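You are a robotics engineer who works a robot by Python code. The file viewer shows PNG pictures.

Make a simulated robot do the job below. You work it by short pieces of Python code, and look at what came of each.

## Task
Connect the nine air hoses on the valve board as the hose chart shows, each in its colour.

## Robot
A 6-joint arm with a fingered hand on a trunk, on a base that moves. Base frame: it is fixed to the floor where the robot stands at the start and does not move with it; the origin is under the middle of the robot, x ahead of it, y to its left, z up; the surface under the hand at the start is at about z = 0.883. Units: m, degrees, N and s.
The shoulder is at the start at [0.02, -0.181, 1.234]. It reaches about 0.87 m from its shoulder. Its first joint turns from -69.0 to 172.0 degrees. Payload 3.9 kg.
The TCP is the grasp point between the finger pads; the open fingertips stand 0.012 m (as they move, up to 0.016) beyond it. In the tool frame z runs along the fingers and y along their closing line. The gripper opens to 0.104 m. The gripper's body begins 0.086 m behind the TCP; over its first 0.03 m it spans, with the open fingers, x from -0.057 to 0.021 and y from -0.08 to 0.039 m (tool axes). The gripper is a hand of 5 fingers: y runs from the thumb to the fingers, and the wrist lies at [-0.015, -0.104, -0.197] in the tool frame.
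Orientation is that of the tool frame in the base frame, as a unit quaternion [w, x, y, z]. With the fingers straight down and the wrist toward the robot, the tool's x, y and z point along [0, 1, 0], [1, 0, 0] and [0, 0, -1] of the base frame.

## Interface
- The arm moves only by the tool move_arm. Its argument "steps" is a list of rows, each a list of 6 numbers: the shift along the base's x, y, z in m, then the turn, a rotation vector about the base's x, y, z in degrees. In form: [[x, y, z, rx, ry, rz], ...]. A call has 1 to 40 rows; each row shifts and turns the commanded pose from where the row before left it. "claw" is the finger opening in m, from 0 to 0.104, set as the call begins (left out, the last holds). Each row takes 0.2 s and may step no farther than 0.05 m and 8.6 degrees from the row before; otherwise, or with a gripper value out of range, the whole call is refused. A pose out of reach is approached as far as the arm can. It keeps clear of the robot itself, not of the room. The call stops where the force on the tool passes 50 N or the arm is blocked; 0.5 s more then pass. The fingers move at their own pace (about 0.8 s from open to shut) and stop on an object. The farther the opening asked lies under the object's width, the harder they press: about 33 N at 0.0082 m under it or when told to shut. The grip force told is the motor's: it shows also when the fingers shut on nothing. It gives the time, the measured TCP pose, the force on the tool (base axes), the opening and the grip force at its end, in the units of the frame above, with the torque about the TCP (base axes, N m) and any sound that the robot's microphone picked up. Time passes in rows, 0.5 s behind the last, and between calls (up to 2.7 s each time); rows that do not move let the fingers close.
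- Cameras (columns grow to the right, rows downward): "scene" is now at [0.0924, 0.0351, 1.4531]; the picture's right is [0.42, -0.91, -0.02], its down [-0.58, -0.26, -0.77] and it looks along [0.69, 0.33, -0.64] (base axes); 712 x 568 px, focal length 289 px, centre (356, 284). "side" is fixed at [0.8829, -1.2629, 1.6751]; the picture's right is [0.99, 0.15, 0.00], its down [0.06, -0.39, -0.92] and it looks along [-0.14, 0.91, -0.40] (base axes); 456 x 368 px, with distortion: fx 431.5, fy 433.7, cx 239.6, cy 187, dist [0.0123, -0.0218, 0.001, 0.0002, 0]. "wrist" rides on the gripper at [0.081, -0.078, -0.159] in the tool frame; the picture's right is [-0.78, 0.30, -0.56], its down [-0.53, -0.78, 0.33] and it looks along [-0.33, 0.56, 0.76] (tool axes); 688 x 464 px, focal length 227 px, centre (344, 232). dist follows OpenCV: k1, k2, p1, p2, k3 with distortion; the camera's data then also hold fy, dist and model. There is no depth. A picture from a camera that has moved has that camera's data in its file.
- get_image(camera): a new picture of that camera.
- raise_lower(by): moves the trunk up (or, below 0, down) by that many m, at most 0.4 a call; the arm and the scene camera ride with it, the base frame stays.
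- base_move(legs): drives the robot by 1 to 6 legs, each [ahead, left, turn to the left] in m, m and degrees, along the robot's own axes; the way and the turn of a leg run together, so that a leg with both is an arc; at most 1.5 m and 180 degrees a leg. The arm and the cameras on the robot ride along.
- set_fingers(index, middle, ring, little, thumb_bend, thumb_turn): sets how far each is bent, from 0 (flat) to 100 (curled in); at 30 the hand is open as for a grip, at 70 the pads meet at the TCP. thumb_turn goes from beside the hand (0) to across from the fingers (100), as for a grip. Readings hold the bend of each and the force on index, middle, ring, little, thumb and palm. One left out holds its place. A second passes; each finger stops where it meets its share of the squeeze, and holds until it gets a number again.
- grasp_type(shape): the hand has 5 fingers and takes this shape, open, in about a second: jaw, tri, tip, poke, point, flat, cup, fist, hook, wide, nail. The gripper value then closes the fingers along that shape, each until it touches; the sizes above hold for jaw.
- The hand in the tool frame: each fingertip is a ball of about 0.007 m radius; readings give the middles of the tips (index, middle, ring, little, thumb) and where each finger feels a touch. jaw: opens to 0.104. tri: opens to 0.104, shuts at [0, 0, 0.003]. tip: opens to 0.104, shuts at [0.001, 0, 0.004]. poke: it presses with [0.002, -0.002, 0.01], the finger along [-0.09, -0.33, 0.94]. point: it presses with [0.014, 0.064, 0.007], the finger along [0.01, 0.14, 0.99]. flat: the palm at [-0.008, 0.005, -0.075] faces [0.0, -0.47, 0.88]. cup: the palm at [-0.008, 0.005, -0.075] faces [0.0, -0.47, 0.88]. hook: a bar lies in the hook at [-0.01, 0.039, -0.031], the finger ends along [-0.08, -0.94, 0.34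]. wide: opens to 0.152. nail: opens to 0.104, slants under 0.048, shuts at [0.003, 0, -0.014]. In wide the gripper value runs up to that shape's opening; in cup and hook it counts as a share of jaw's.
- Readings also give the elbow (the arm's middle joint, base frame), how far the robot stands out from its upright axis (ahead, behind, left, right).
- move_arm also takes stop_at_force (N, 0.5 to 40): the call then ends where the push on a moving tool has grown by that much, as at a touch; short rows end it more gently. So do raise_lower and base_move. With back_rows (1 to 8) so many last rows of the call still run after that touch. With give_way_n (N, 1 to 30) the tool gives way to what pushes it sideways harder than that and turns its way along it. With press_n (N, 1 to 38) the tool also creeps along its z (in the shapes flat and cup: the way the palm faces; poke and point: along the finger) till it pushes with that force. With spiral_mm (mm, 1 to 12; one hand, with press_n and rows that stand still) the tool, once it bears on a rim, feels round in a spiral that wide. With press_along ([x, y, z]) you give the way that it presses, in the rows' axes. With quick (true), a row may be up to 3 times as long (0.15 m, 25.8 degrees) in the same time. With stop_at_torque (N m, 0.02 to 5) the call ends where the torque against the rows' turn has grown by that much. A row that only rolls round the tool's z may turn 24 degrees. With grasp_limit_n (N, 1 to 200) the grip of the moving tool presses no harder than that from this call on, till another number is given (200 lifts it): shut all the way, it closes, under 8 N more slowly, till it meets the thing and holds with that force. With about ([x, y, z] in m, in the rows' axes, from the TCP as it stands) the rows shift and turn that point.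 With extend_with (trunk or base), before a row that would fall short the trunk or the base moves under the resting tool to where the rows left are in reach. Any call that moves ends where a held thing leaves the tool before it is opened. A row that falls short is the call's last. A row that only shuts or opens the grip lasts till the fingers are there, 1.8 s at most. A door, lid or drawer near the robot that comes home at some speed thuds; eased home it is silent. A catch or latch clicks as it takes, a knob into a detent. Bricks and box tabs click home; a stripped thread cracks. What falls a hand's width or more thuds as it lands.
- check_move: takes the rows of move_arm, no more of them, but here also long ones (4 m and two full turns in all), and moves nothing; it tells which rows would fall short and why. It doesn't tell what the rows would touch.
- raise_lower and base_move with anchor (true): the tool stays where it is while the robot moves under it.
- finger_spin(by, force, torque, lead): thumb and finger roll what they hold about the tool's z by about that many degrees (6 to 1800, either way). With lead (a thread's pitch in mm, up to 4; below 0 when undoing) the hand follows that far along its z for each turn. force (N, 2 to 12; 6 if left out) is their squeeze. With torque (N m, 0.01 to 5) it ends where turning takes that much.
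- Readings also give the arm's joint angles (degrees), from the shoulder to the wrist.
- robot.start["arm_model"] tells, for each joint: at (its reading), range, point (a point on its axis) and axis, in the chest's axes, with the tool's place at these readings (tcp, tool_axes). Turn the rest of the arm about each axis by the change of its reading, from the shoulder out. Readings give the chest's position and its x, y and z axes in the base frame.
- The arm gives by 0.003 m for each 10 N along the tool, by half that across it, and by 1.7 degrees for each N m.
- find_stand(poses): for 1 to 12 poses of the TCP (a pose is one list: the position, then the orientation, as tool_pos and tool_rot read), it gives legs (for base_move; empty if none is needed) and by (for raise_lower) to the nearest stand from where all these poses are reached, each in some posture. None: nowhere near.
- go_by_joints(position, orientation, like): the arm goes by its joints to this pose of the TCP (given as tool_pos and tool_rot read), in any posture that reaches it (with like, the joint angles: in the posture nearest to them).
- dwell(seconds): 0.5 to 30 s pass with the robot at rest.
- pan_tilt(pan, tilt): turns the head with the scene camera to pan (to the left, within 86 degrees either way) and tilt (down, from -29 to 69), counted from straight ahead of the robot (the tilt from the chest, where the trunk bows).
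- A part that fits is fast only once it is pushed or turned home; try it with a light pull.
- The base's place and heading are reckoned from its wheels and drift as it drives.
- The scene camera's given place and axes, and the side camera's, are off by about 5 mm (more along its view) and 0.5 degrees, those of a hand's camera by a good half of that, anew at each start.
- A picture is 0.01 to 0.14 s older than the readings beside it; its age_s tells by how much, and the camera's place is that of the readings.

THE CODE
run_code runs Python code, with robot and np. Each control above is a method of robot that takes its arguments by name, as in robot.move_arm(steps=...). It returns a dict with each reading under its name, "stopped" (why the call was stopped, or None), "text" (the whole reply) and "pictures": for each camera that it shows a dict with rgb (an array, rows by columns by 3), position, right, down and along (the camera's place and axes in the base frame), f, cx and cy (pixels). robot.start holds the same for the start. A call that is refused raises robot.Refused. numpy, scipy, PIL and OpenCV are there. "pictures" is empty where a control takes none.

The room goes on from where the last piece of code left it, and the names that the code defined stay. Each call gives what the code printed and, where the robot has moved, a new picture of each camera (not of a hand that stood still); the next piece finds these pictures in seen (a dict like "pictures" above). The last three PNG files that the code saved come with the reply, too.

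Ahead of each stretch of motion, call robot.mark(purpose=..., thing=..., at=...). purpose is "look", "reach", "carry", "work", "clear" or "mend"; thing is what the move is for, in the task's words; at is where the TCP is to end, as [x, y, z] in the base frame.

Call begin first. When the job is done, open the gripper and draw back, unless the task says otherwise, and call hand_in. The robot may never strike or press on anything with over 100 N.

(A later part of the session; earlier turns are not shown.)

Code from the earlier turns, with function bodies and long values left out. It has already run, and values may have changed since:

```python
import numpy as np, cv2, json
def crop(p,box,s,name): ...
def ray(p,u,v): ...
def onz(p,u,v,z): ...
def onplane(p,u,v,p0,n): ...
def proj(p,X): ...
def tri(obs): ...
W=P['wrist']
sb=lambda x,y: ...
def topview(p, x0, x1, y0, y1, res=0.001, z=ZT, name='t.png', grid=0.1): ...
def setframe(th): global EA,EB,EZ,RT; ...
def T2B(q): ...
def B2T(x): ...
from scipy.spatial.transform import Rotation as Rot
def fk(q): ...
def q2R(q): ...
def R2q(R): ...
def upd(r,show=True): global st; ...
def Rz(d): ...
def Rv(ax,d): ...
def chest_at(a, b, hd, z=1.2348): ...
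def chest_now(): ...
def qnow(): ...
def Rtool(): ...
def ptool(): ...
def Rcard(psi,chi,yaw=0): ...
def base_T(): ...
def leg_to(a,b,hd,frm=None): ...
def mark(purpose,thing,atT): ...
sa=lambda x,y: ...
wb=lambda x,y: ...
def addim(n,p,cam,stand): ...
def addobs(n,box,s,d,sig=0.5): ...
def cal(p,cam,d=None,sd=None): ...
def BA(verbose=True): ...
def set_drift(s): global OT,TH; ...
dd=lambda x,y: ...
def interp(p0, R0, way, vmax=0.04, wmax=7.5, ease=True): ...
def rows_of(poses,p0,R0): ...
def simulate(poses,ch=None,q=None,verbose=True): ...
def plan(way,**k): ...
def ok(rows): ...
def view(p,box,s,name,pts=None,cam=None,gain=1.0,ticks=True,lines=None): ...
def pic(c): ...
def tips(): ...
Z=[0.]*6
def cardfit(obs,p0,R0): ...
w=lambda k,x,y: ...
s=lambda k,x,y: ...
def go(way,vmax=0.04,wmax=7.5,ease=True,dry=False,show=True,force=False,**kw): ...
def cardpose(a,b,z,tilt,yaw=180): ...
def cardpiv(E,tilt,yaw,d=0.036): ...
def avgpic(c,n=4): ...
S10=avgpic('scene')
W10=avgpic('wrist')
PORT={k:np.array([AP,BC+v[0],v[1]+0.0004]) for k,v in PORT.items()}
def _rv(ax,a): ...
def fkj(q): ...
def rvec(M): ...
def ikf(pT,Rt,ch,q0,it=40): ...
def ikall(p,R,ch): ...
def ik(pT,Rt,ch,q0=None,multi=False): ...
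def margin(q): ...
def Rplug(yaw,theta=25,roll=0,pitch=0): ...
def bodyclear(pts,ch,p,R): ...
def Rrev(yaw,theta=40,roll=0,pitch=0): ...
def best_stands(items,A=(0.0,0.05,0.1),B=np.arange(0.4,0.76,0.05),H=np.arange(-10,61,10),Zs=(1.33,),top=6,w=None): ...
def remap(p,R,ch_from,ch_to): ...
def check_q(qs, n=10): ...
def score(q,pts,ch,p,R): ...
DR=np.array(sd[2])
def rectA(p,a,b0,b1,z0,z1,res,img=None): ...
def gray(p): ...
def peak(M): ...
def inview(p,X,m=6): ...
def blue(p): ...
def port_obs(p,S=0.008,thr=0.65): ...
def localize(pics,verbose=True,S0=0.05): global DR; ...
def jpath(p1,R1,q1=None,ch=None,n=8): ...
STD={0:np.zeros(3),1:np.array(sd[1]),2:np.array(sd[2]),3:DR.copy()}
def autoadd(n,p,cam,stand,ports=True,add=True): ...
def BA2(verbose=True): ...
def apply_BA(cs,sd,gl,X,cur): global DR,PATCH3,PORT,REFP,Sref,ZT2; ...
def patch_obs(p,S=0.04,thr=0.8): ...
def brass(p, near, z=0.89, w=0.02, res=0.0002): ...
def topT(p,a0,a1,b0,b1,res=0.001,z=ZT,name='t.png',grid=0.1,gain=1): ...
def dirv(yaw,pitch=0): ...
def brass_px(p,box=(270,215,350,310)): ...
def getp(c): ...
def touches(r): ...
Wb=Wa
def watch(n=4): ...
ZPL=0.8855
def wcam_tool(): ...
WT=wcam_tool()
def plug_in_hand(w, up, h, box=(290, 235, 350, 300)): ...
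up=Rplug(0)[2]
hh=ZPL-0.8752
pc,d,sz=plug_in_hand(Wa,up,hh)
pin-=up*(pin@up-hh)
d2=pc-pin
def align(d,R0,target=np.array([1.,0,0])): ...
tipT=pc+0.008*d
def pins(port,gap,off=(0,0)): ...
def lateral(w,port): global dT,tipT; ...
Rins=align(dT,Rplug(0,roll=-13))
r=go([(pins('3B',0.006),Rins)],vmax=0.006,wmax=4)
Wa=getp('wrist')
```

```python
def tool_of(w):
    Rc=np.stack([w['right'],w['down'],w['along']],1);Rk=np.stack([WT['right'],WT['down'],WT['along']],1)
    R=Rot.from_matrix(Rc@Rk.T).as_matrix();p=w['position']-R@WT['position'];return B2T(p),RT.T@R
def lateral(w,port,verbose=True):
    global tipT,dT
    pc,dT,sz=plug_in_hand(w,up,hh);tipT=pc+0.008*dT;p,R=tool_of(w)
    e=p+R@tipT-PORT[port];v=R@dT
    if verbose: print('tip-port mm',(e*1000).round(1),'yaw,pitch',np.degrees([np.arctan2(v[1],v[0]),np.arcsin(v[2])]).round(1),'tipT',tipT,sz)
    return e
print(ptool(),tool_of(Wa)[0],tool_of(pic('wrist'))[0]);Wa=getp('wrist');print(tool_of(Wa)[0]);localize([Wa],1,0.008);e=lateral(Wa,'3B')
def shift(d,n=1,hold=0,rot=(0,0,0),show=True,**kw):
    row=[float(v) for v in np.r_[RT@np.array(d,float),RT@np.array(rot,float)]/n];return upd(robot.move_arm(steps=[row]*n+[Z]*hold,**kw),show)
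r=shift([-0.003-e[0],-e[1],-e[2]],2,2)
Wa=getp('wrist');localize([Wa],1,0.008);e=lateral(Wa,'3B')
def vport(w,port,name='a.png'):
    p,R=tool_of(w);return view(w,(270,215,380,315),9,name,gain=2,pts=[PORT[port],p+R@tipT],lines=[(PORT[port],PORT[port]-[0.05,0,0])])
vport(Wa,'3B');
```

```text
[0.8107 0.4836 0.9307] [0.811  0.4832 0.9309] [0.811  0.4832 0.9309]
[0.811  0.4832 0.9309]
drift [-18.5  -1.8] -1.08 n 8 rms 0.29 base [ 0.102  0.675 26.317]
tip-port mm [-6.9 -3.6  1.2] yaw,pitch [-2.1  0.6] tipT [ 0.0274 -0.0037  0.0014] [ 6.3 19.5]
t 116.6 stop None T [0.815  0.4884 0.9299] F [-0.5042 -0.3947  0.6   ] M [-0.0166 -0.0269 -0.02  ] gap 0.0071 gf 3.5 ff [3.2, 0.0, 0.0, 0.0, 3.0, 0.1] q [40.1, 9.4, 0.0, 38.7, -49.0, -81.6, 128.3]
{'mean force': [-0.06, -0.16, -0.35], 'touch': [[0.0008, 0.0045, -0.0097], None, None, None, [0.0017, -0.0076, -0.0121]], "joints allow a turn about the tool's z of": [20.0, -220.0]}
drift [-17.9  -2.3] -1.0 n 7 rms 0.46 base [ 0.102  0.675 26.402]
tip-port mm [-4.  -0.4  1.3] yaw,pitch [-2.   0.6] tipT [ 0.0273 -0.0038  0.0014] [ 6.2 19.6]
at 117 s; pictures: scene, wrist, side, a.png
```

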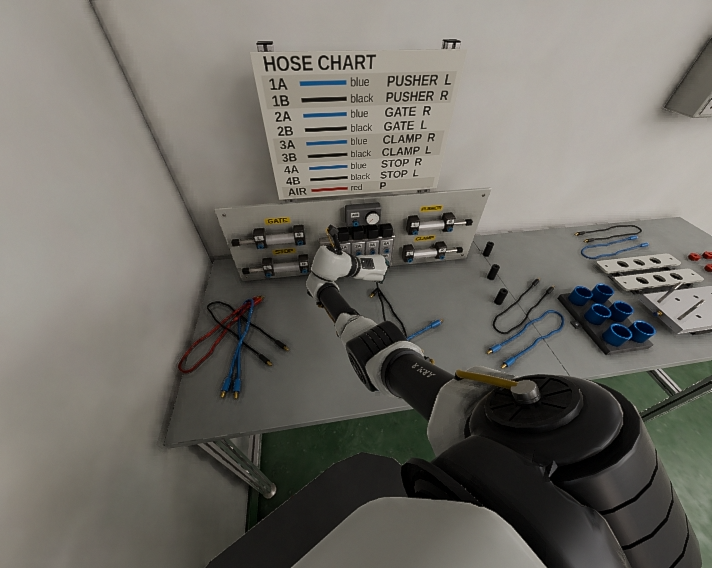

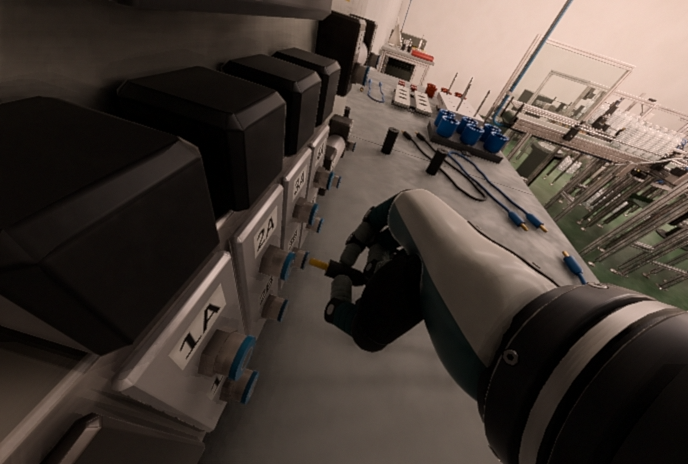

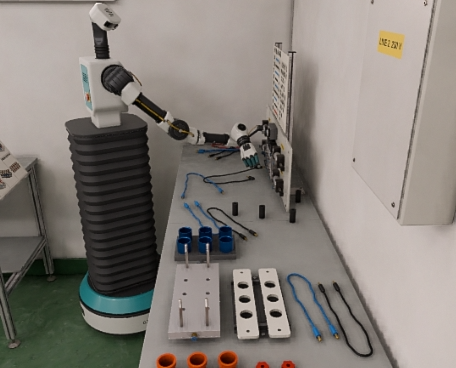

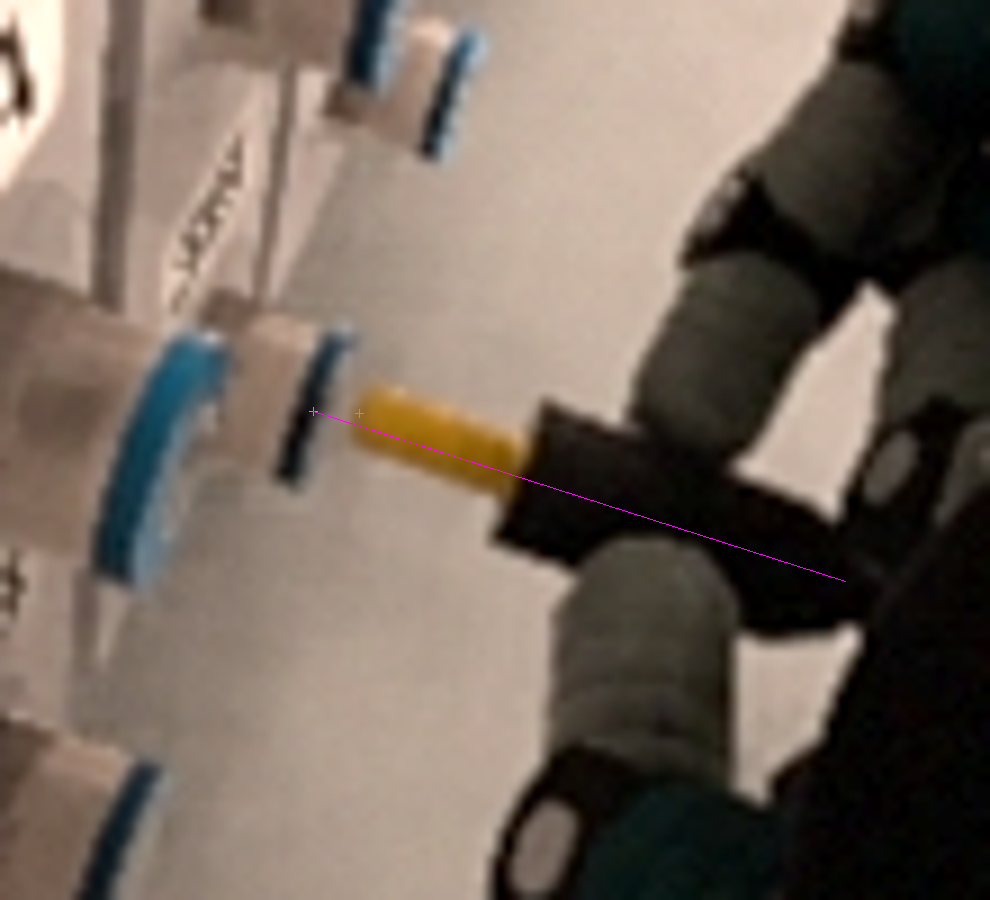

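```python
r=upd(robot.move_arm(steps=[[float(v) for v in np.r_[RT@np.array(d),0,0,0]] for d in [[0.002,0.0003,-0.0008]]+[[0.002,0,0]]*6],stop_at_force=3));print(r['fingertips'])
Wa=getp('wrist');e=lateral(Wa,'3B');vport(Wa,'3B');
```

```text
t 118.0 stop stopped in row 4: the force on the tool changed by as much as was asked; the commanded pose now lies on the row's line, as far along as the tool got T [0.8178 0.4882 0.9284] F [-1.506   0.1477 -0.4   ] M [-0.012  -0.0075  0.02  ] gap 0.0067 gf 6.2 ff [6.0, 0.1, 0.0, 0.0, 6.3, 0.0] q [41.8, 9.4, 0.0, 35.5, -49.3, -80.4, 129.4]
{'touch': [[0.0019, 0.0036, -0.01], None, None, None, [0.003, -0.0085, -0.0117]], "joints allow a turn about the tool's z of": [20.0, -220.0], 'stopped in row 4': "the force on the tool changed by as much as was asked; the commanded pose now lies on the row's line, as far along as the tool got"}
[[0.0044, 0.0091, -0.0137], [-0.0091, -0.0035, -0.0575], [-0.0247, -0.0038, -0.065], [-0.0364, -0.0051, -0.0706], [0.0016, -0.0132, -0.0152]]
tip-port mm [-3.   0.8  0.2] yaw,pitch [-3.8  1. ] tipT [ 0.0248 -0.0024  0.0002] [ 6.2 19.3]
at 118 s; pictures: scene, wrist, side, a.png
```

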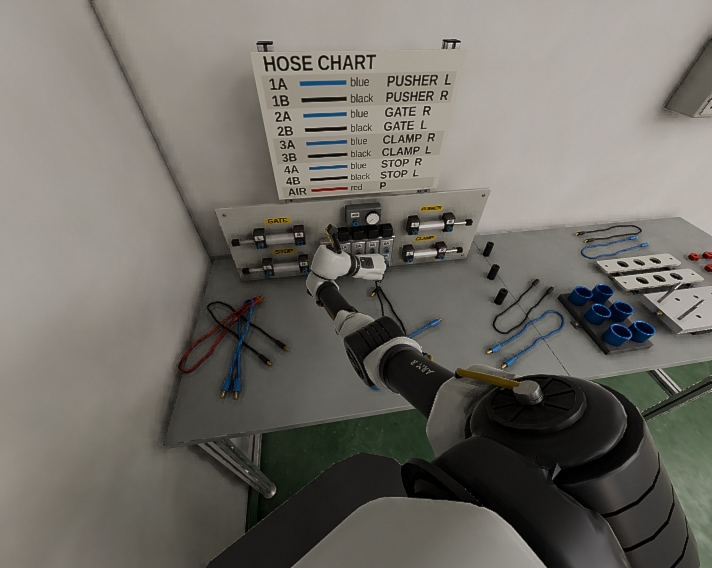

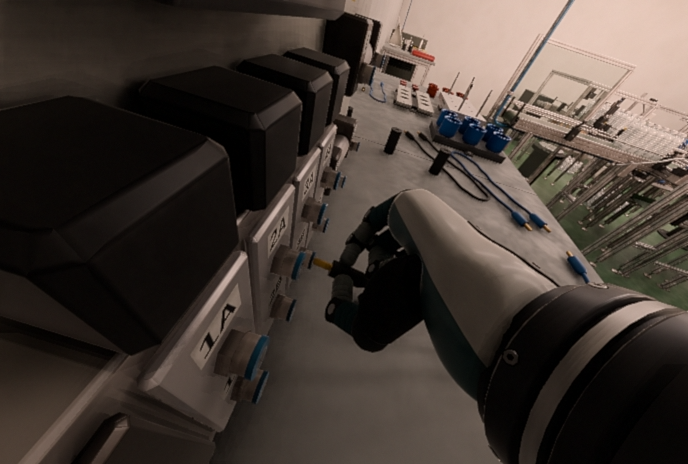

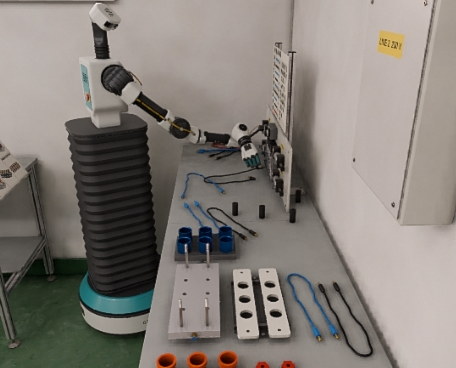

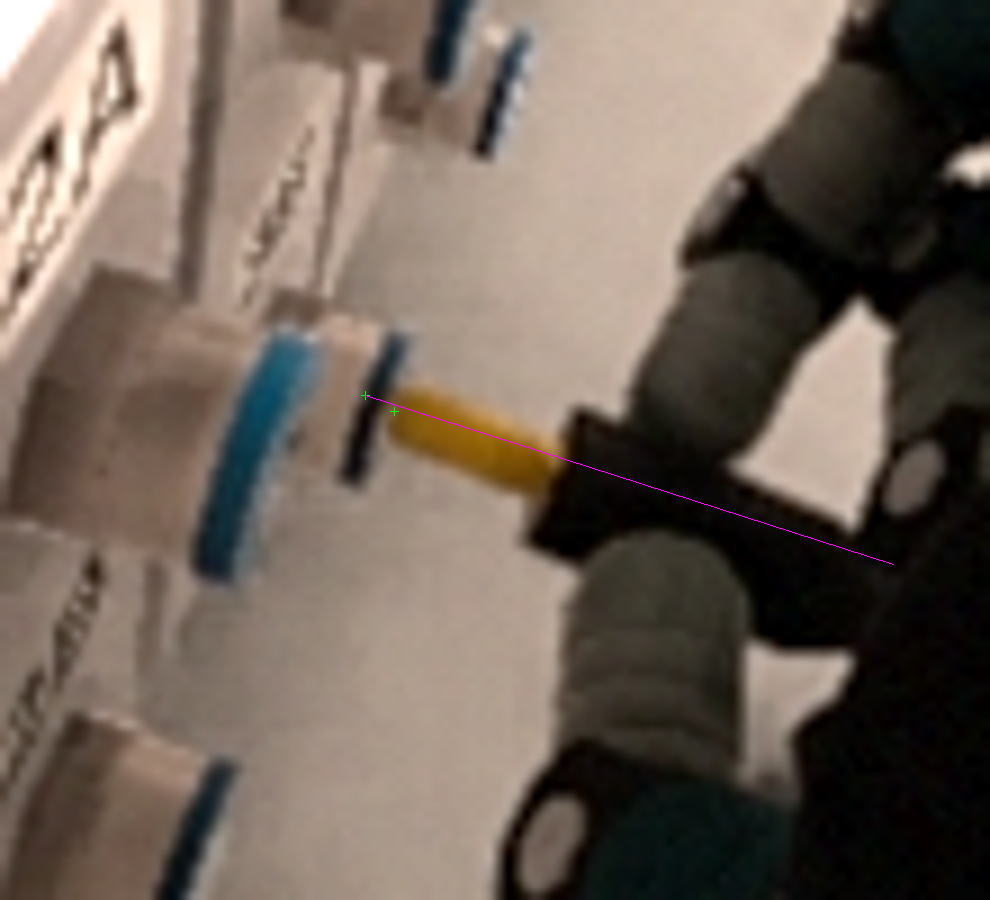

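```python
RAW={}
Wr=avgpic('wrist',4);Sr=avgpic('scene',3);Dr=avgpic('side',6)
view(cal(Dr,'side'),(235,130,285,185),18,'b.png',gain=1.3)
Wq=cal(Wr,'wrist');view(Wq,(400,130,600,290),7,'a.png',gain=1.3)
# blue plugs t5,t6 : brass centres from steep and grazing views
def brass_uv(p,X,z,w=0.014):
    c,ang,sz=brass(p,X,z,w);return proj(p,T2B([*c,z])),sz
keep=DR.copy();rays={0:[],1:[]}
for nm,p,dr in (('W10',cal(W10,'wrist'),STD[2]),('Wb',Wb,keep),('Wq',Wq,keep),('S10',cal(S10,'scene'),STD[2]),('Sr',cal(Sr,'scene'),keep)):
    set_drift(dr)
    for i,X in enumerate(((0.511,0.240),(0.466,0.222))):
        try:
            u,sz=brass_uv(p,X,0.887);o,d=ray(p,*u);rays[i].append((nm,B2T(o),RT.T@d));print(nm,i,u,sz)
        except Exception as ex: print(nm,i,'none')
set_drift(keep)
for i in rays:
    for sel in (('W10','Wb','Wq'),('W10','Wb'),('W10','Wq')):
        A=np.zeros((3,3));b=np.zeros(3)
        for nm,o,d in rays[i]:
            if nm in sel: M=np.eye(3)-np.outer(d,d);A+=M;b+=M@o
        print(i,sel,np.linalg.lstsq(A,b,rcond=None)[0])
```

```text
W10 0 [201.3777 339.7401] [0.0064 0.0108]
W10 1 [212.4011 366.962 ] [0.0067 0.0116]
Wb 0 [645.4258 230.4231] [0.0079 0.0171]
Wb 1 [685.5294 250.229 ] [0.0065 0.0184]
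Wq 0 [526.8786 227.5224] [0.0066 0.0139]
Wq 1 [546.6032 229.297 ] [0.0069 0.0133]
S10 0 [483.7142 407.1037] [0.003  0.0106]
S10 1 [495.7358 426.7642] [0.0025 0.0095]
Sr 0 [489.1983 350.3511] [0.0026 0.0073]
Sr 1 [503.0626 365.1572] [0.003  0.0114]
0 ('W10', 'Wb', 'Wq') [0.5142 0.2404 0.8889]
0 ('W10', 'Wb') [0.5144 0.2404 0.8886]
0 ('W10', 'Wq') [0.5133 0.2404 0.889 ]
1 ('W10', 'Wb', 'Wq') [0.47   0.2237 0.889 ]
1 ('W10', 'Wb') [0.4704 0.2232 0.8886]
1 ('W10', 'Wq') [0.4685 0.2239 0.8891]
at 118 s; pictures: b.png, a.png
```

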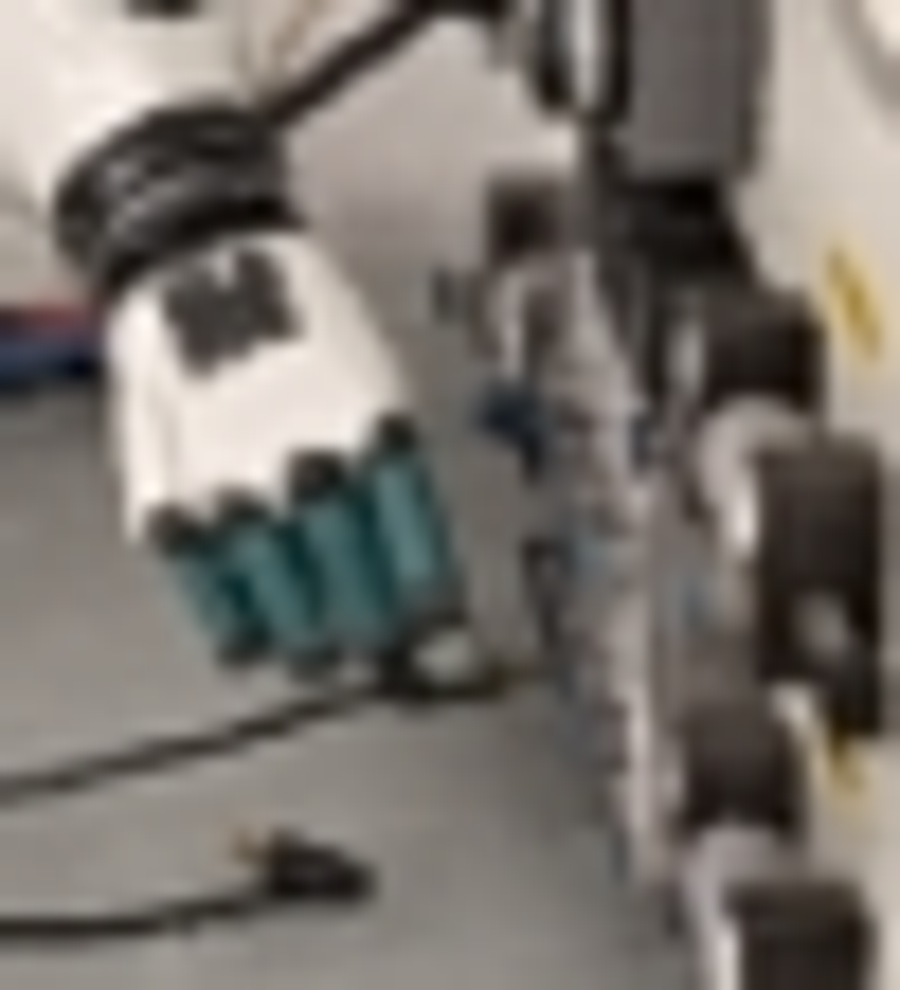

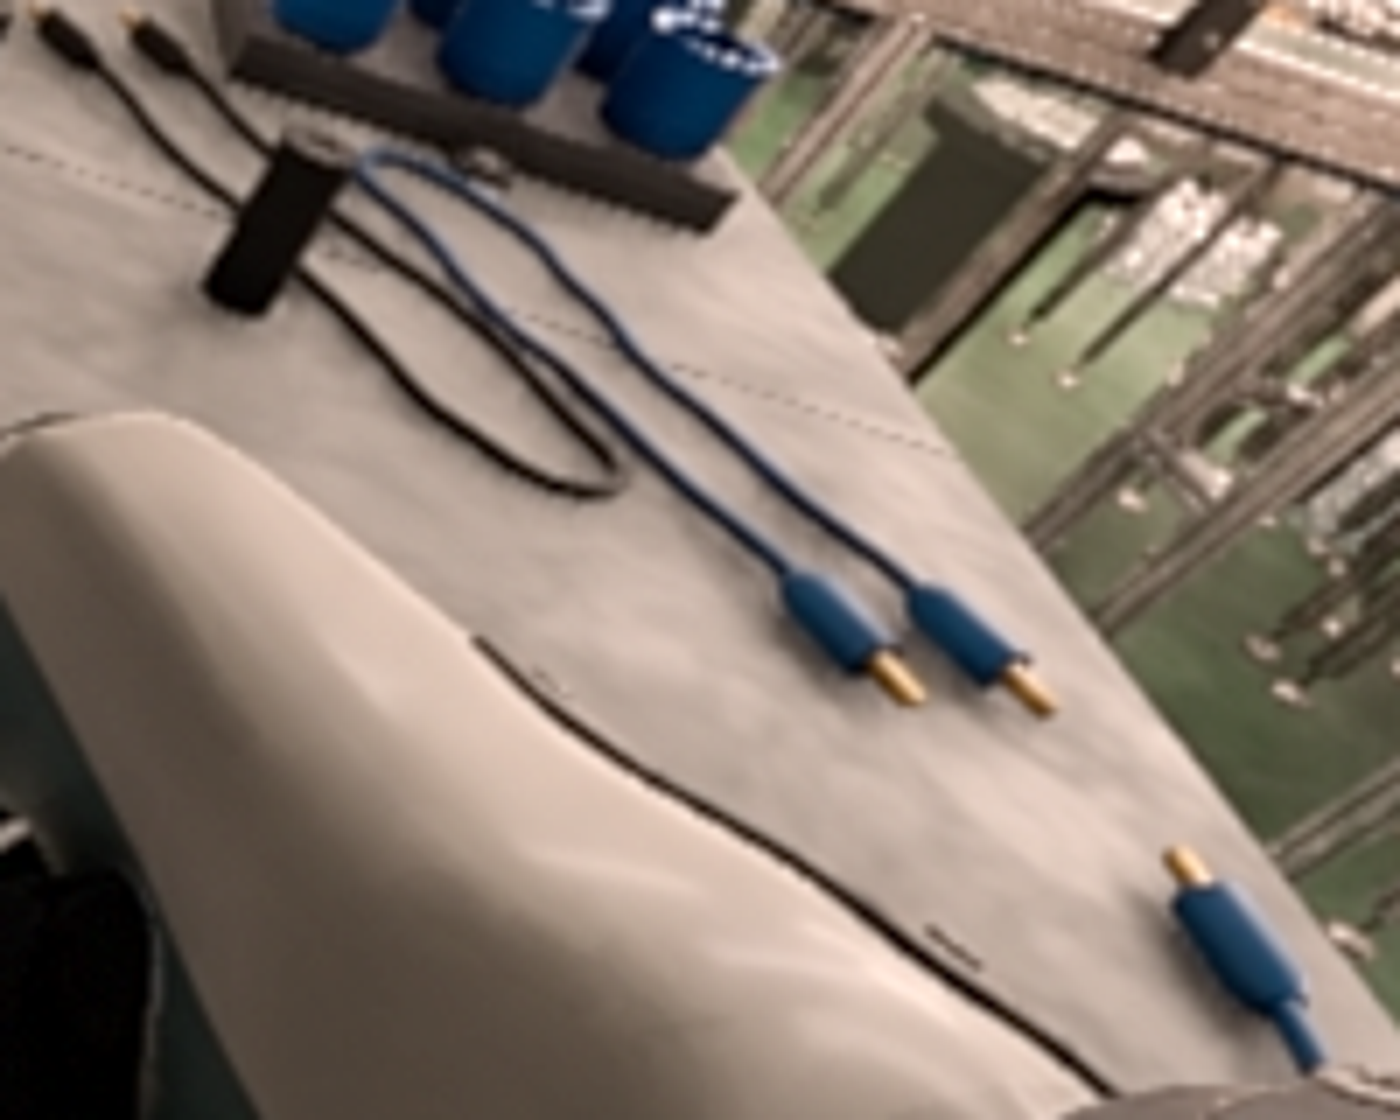

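```python
ZT=0.883;ZPL=0.8888;hh=ZPL-0.8752
e=lateral(Wq,'3B');p,R=tool_of(Wq)
def side_now(D):
    # side camera moved into the drifting frame
    p=cal(D,'side');Q=Rot.from_rotvec([0,0,-DR[2]]).as_matrix();q=dict(p);q.update(position=Q@(p['position']-[DR[0],DR[1],0]),right=Q@p['right'],down=Q@p['down'],along=Q@p['along']);return q
Dq=side_now(Dr);cam=p+R@WT['position'];bc=p+R@(tipT-0.008*dT);rd=(cam-bc)/np.linalg.norm(cam-bc)
im=view(Dq,(250,155,280,180),36,'a.png',gain=1.6,pts=[bc+rd*s for s in(-0.01,0,0.01)]+[PORT[k] for k in('1B','2B','3B','4B','4A','CL','CR','PR')],lines=[(bc,bc-R@dT*0.04)])
a=Dr['rgb'].astype(float);y=(a[...,0]+a[...,1])/2-a[...,2];print(np.round(y[163:172,259:269]));print(proj(Dq,T2B(bc)),proj(Dq,T2B(bc+rd*0.01)))
```

```text
tip-port mm [-3.1  3.   3.1] yaw,pitch [-3.8  1. ] tipT [ 0.026  -0.0039 -0.0029] [ 6.2 19.2]
[[1. 4. 6. 7. 5. 3. 2. 2. 5. 6.]
 [4. 5. 6. 6. 5. 3. 2. 4. 6. 7.]
 [6. 6. 6. 7. 7. 4. 4. 4. 5. 8.]
 [6. 6. 6. 8. 8. 7. 4. 3. 4. 6.]
 [4. 6. 6. 8. 9. 7. 4. 0. 3. 6.]
 [4. 5. 6. 8. 7. 6. 2. 0. 2. 5.]
 [6. 5. 5. 6. 6. 5. 3. 2. 2. 4.]
 [6. 6. 6. 6. 6. 6. 4. 0. 0. 3.]
 [7. 6. 6. 6. 6. 5. 4. 2. 1. 3.]]
[263.7895 166.7964] [263.619  164.7815]
at 118 s; pictures: a.png
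```

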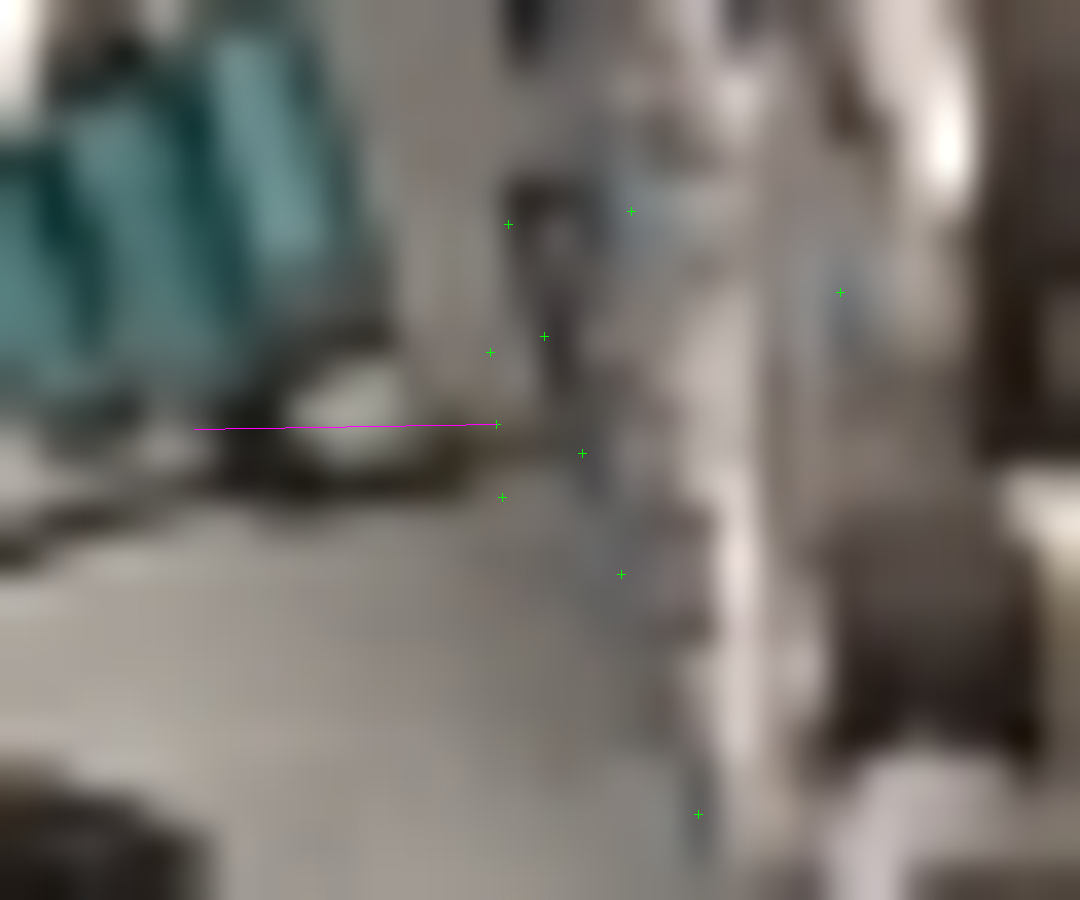

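```python
def path(ds,show=True,**kw): return upd(robot.move_arm(steps=[[float(v) for v in np.r_[RT@np.array(d,float),0,0,0]] for d in ds],**kw),show)
mark('mend','black hose, first plug into 3B',PORT['3B']-[0.01,0,0.01])
r=path([[-0.003,0,0],[-0.001,-0.003,-0.003],[0,0,0],[0,0,0]])
Wa=getp('wrist');e=lateral(Wa,'3B')
r=path([[0.001,-e[1]*0.8,-e[2]*0.8]]+[[0.0015,0,0]]*7,stop_at_force=2.5);print(r['fingertips'])
Wa=getp('wrist');e=lateral(Wa,'3B');vport(Wa,'3B');
```

```text
t 118.8 stop None T [0.8135 0.4881 0.9251] F [-0.286  -0.3438 -0.2   ] M [0.0023 0.0097 0.01  ] gap 0.007 gf 4.2 ff [3.8, 0.0, 0.1, 0.0, 3.7, 0.1] q [40.4, 9.4, 0.0, 37.5, -49.1, -80.8, 129.0]
{'mean force': [0.16, -0.11, -0.04], 'touch': [[0.002, 0.0054, -0.0096], None, None, None, [0.001, -0.0082, -0.0111]], "joints allow a turn about the tool's z of": [20.0, -220.0]}
tip-port mm [-6.8 -0.3 -0.2] yaw,pitch [-6.4  1.6] tipT [ 0.0264 -0.003  -0.0027] [ 6.1 19.1]
t 120.8 stop stopped in row 7: the force on the tool changed by as much as was asked; the commanded pose now lies on the row's line, as far along as the tool got T [0.8222 0.4866 0.925 ] F [-1.0542  0.7608 -0.8   ] M [-0.0263 -0.0246  0.01  ] gap 0.007 gf 5.1 ff [4.0, 0.1, 0.0, 0.0, 5.1, 0.0] q [42.7, 9.7, 0.0, 33.0, -49.5, -79.1, 130.4]
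{'touch': [[0.0015, 0.0046, -0.0098], None, None, None, [0.004, -0.0083, -0.0102]], "joints allow a turn about the tool's z of": [20.0, -210.0], 'stopped in row 7': "the force on the tool changed by as much as was asked; the commanded pose now lies on the row's line, as far along as the tool got"}
[[0.0046, 0.0102, -0.0126], [-0.0083, -0.0028, -0.0564], [-0.0252, -0.0055, -0.0633], [-0.0371, -0.0058, -0.0695], [0.0016, -0.0132, -0.0152]]
tip-port mm [ 0.   1.1 -1.4] yaw,pitch [-2.9  0.9] tipT [ 0.0244 -0.0045 -0.0036] [ 6.1 16.2]
at 121 s; pictures: scene, wrist, side, a.png
```

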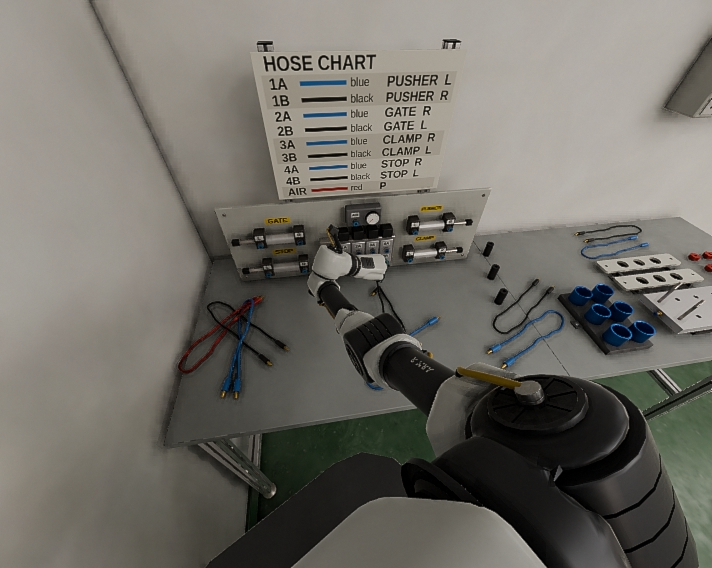

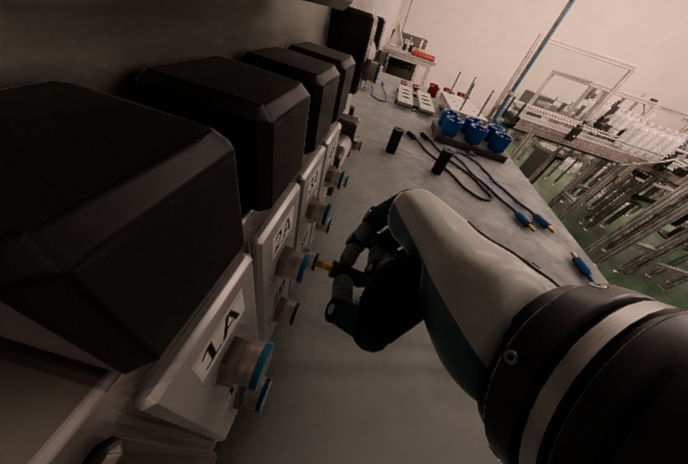

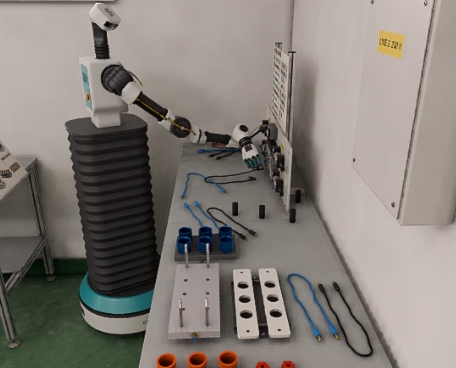

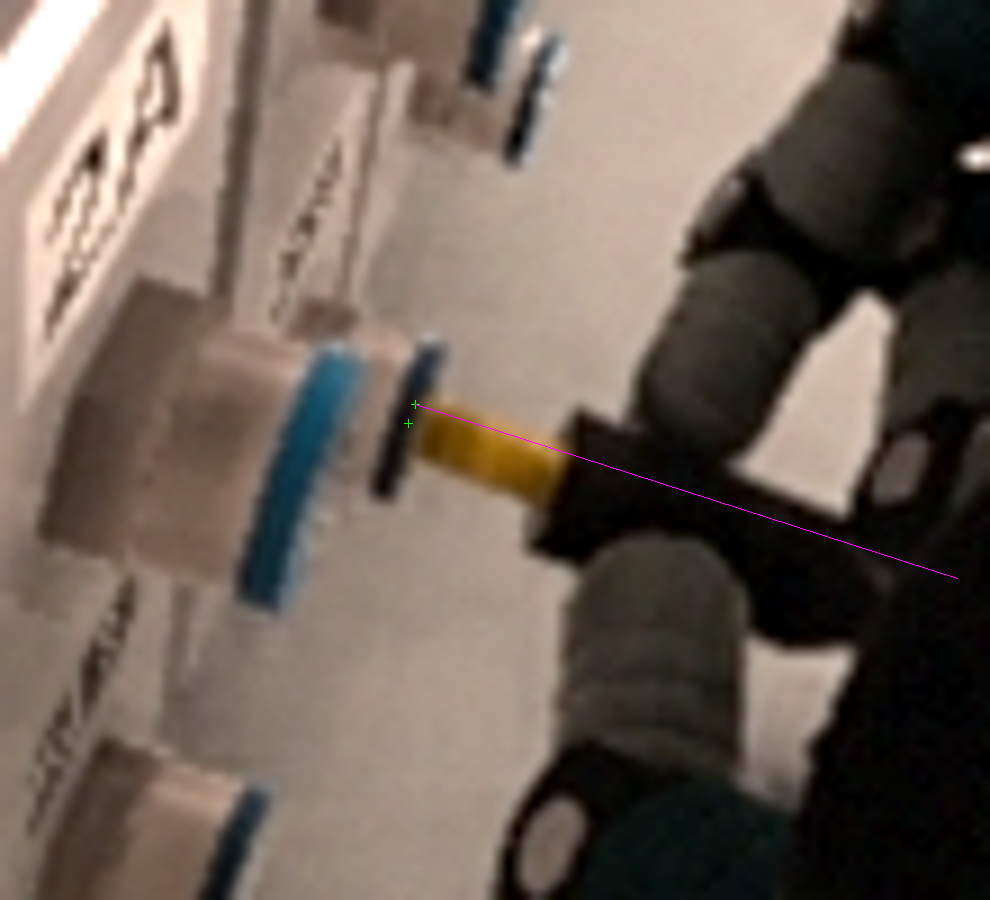

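```python
mark('work','black hose, first plug into 3B',PORT['3B']-[0.01,0,0.01])
r=path([[0,0,0]]*2,claw=0,grasp_limit_n=12);print(r['fingertips'])
r=path([[0.0015,0,0]]*9,stop_at_force=8);print(r['fingertips']);print(r['text'][:300])
Wa=getp('wrist');print(brass_px(Wa,(290,235,350,300)));vport(Wa,'3B');
```

```text
t 121.7 stop None T [0.8215 0.4859 0.926 ] F [-1.7189  1.4302 -0.7   ] M [-0.0068 -0.0292  0.02  ] gap 0.0067 gf 6.8 ff [5.1, 0.1, 0.0, 0.0, 6.7, 0.0] q [42.6, 9.7, 0.0, 33.3, -49.4, -79.2, 130.2]
{'mean force': [-1.28, 0.71, -0.55], 'touch': [[0.002, 0.0039, -0.0101], None, None, None, [0.0051, -0.0083, -0.0097]], "joints allow a turn about the tool's z of": [20.0, -210.0]}
[[0.005, 0.0092, -0.0143], [-0.0083, -0.0026, -0.0562], [-0.0247, -0.0058, -0.0641], [-0.0371, -0.0058, -0.0695], [0.0016, -0.0132, -0.0152]]
t 123.7 stop stopped in row 7: the force on the tool changed by as much as was asked; the commanded pose now lies on the row's line, as far along as the tool got T [0.8265 0.4868 0.9254] F [-3.3968  1.721   0.5   ] M [0.   0.   0.04] gap 0.0067 gf 11.5 ff [11.2, 0.1, 0.0, 0.0, 13.1, 0.0] q [44.2, 9.7, 0.0, 30.3, -49.9, -78.1, 131.2]
{'touch': [[0.002, 0.0035, -0.011], None, None, None, [0.0038, -0.0082, -0.0103]], "joints allow a turn about the tool's z of": [10.0, -210.0], 'stopped in row 7': "the force on the tool changed by as much as was asked; the commanded pose now lies on the row's line, as far along as the tool got"}
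[[0.005, 0.0092, -0.0143], [-0.0092, -0.0024, -0.0585], [-0.0247, -0.0042, -0.0653], [-0.0372, -0.0058, -0.0695], [0.0009, -0.0138, -0.016]]
time_s: 123.7
tool_pos: [0.7114, 0.6653, 0.9254]
tool_rot: [0.088, 0.963, 0.111, 0.23]
wrist_force: [-3.7, 0.9, 0.5]
torque: [0.0, 0.0, 0.04]
finger_gap: 0.0067
grip_force: 11.5
shape: nail
bend: [75.0, 100.0, 100.0, 100.0, 50.0, 100.0]
finger forces: [11.2, 0.1, 0.0, 0.0, 13.1, 0.0]
fingertips: [[0
(array([328.9, 266.8]), np.float64(24.4), array([ 5.8, 13. ]))
at 124 s; pictures: scene, wrist, side, a.png
```

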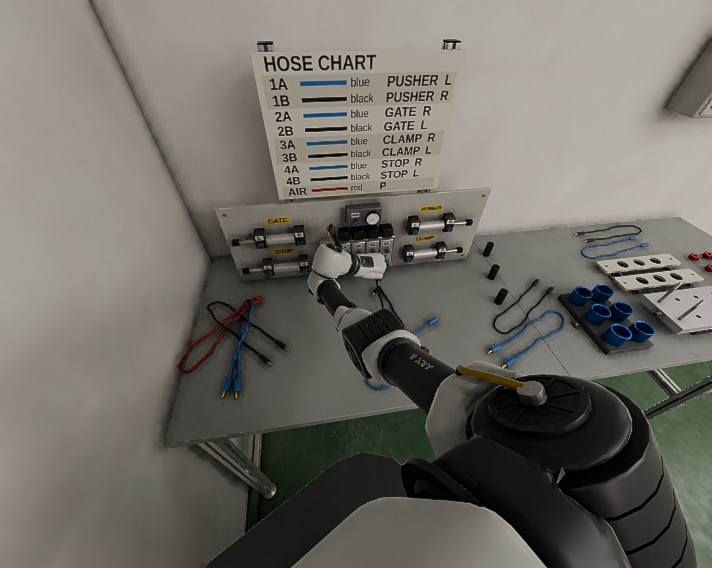

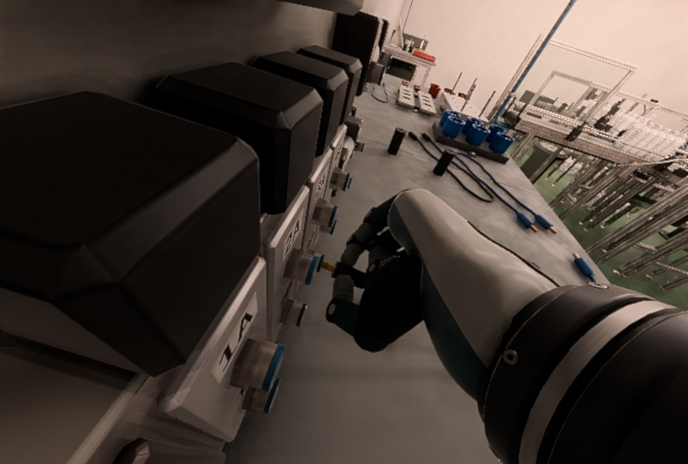

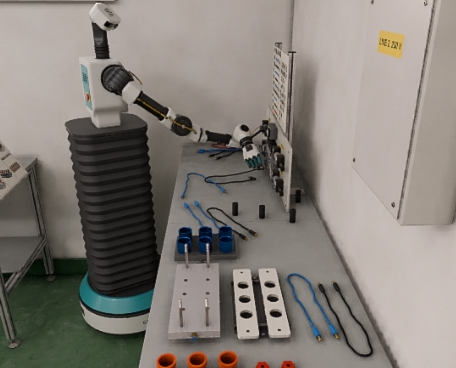

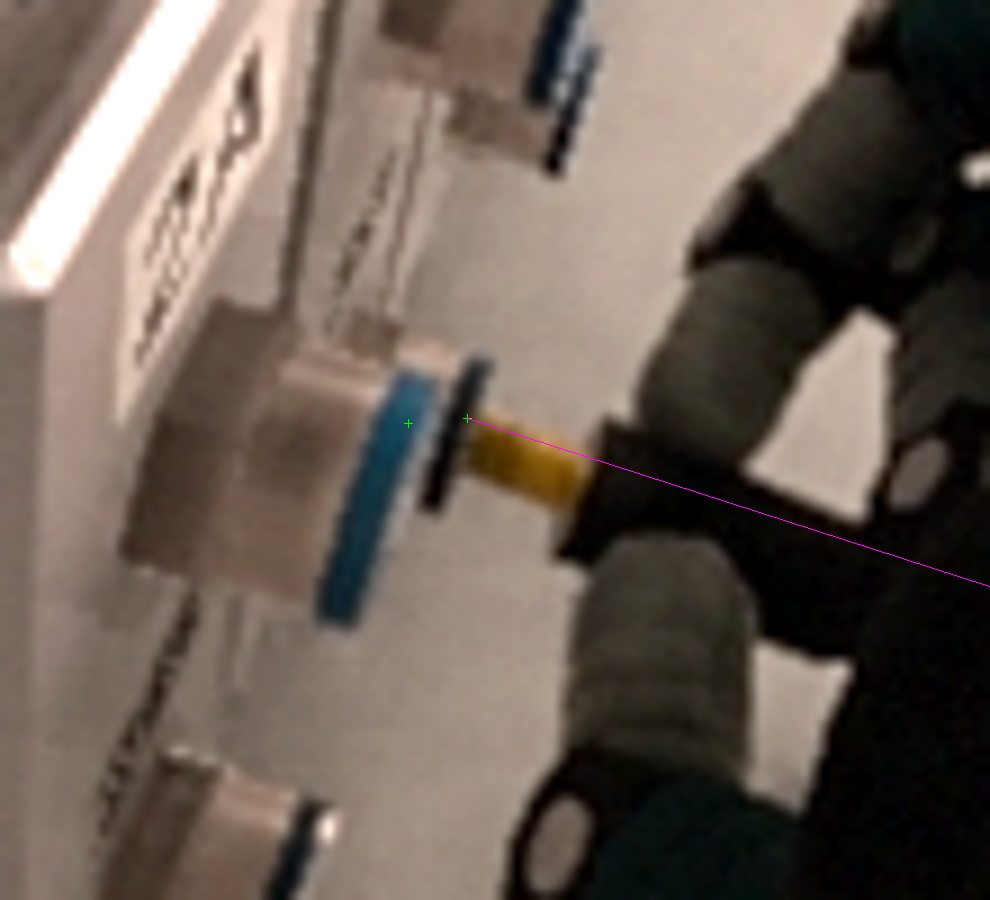

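```python
p,R=tool_of(Wa)
for P0 in ([0.003,-0.0018,-0.0136],[0.0029,-0.00235,-0.01065]): print((p+R@np.array(P0)-PORT['3B'])*1000)
print(ptool()-p,Rot.from_matrix(R@Rplug(0).T).as_rotvec(degrees=True))
print([(o[0],(proj(Wa,T2B(o[1]))-o[2]).round(1)) for o in port_obs(Wa,0.006,0.5)])
view(side_now(avgpic('side',5)),(250,155,280,180),36,'a.png',gain=1.6,pts=[PORT[k] for k in('3B','4B','4A','CL','CR','PR')],lines=[(PORT['3B'],PORT['3B']-[0.05,0,0])]);
```

```text
[-19.0166   0.0828  -0.9496]
[-17.8248  -0.0413  -3.7026]
[-0.0009  0.0002 -0.0001] [-12.8391  -0.5219  -2.854 ]
[('1A', array([ 2.6, -3.9])), ('2A', array([ 2.2, -3.2])), ('1B', array([ 1.8, -4.4]))]
at 124 s; pictures: a.png
```

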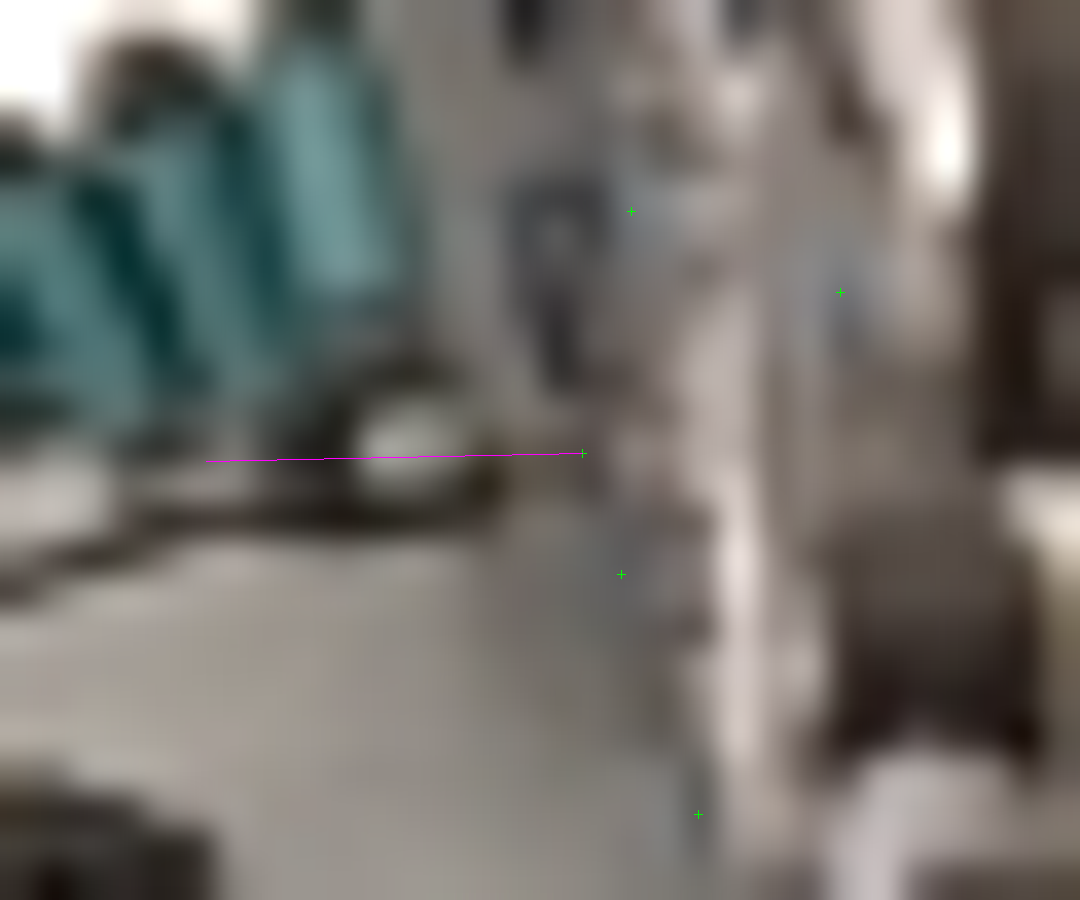

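```python
r=path([[0,-0.001,0.002],[0,0,0],[0,0,0]],grasp_limit_n=22);print(r['fingertips'])
Wb=getp('wrist');print(brass_px(Wb,(290,235,350,300)));vport(Wb,'3B','b.png');
r=path([[0.002,0,0]]*7,stop_at_force=15);print(r['fingertips']);print([l for l in r['text'].split('\n') if 'sound' in l or 'click' in l])
Wa=getp('wrist');print(brass_px(Wa,(290,235,350,300)));vport(Wa,'3B');
```

```text
t 124.4 stop None T [0.8268 0.4871 0.9262] F [-3.0302  1.5323 -2.2   ] M [-0.0659  0.0257  0.08  ] gap 0.0045 gf 21.7 ff [20.0, 0.1, 0.0, 0.0, 22.9, 0.2] q [44.0, 9.8, 0.0, 31.0, -49.7, -78.4, 130.7]
{'mean force': [-3.01, 2.11, -1.34], 'touch': [[0.0011, 0.0042, -0.0089], None, None, None, [0.0034, -0.0083, -0.0095]], "joints allow a turn about the tool's z of": [10.0, -210.0]}
[[0.0037, 0.008, -0.0133], [-0.0092, -0.0024, -0.0585], [-0.0247, -0.0042, -0.0653], [-0.0372, -0.0058, -0.0695], [0.0009, -0.0138, -0.016]]
(array([328.7, 267.6]), np.float64(21.2), array([ 5.8, 13.1]))
t 126.8 stop stopped in row 7: the force on the tool changed by as much as was asked; the commanded pose now lies on the row's line, as far along as the tool got T [0.833  0.4869 0.9269] F [-7.5027  2.1703  1.    ] M [-0.0257 -0.0659  0.08  ] gap 0.0048 gf 22.1 ff [22.2, 0.1, 0.0, 0.1, 25.5, 0.1] q [47.6, 9.9, 0.0, 24.3, -50.8, -76.3, 132.8]
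{'touch': [[0.0014, 0.005, -0.0093], None, None, None, [0.0025, -0.0085, -0.0112]], "joints allow a turn about the tool's z of": [10.0, -200.0], 'stopped in row 7': "the force on the tool changed by as much as was asked; the commanded pose now lies on the row's line, as far along as the tool got"}
[[0.0037, 0.008, -0.0133], [-0.0092, -0.0024, -0.0585], [-0.0247, -0.0042, -0.0653], [-0.0372, -0.0058, -0.0695], [-0.0001, -0.0129, -0.015]]
[]
(array([334.2, 269.6]), np.float64(100.7), array([4.2, 5.2]))
at 127 s; pictures: scene, wrist, side, b.png, a.png
```

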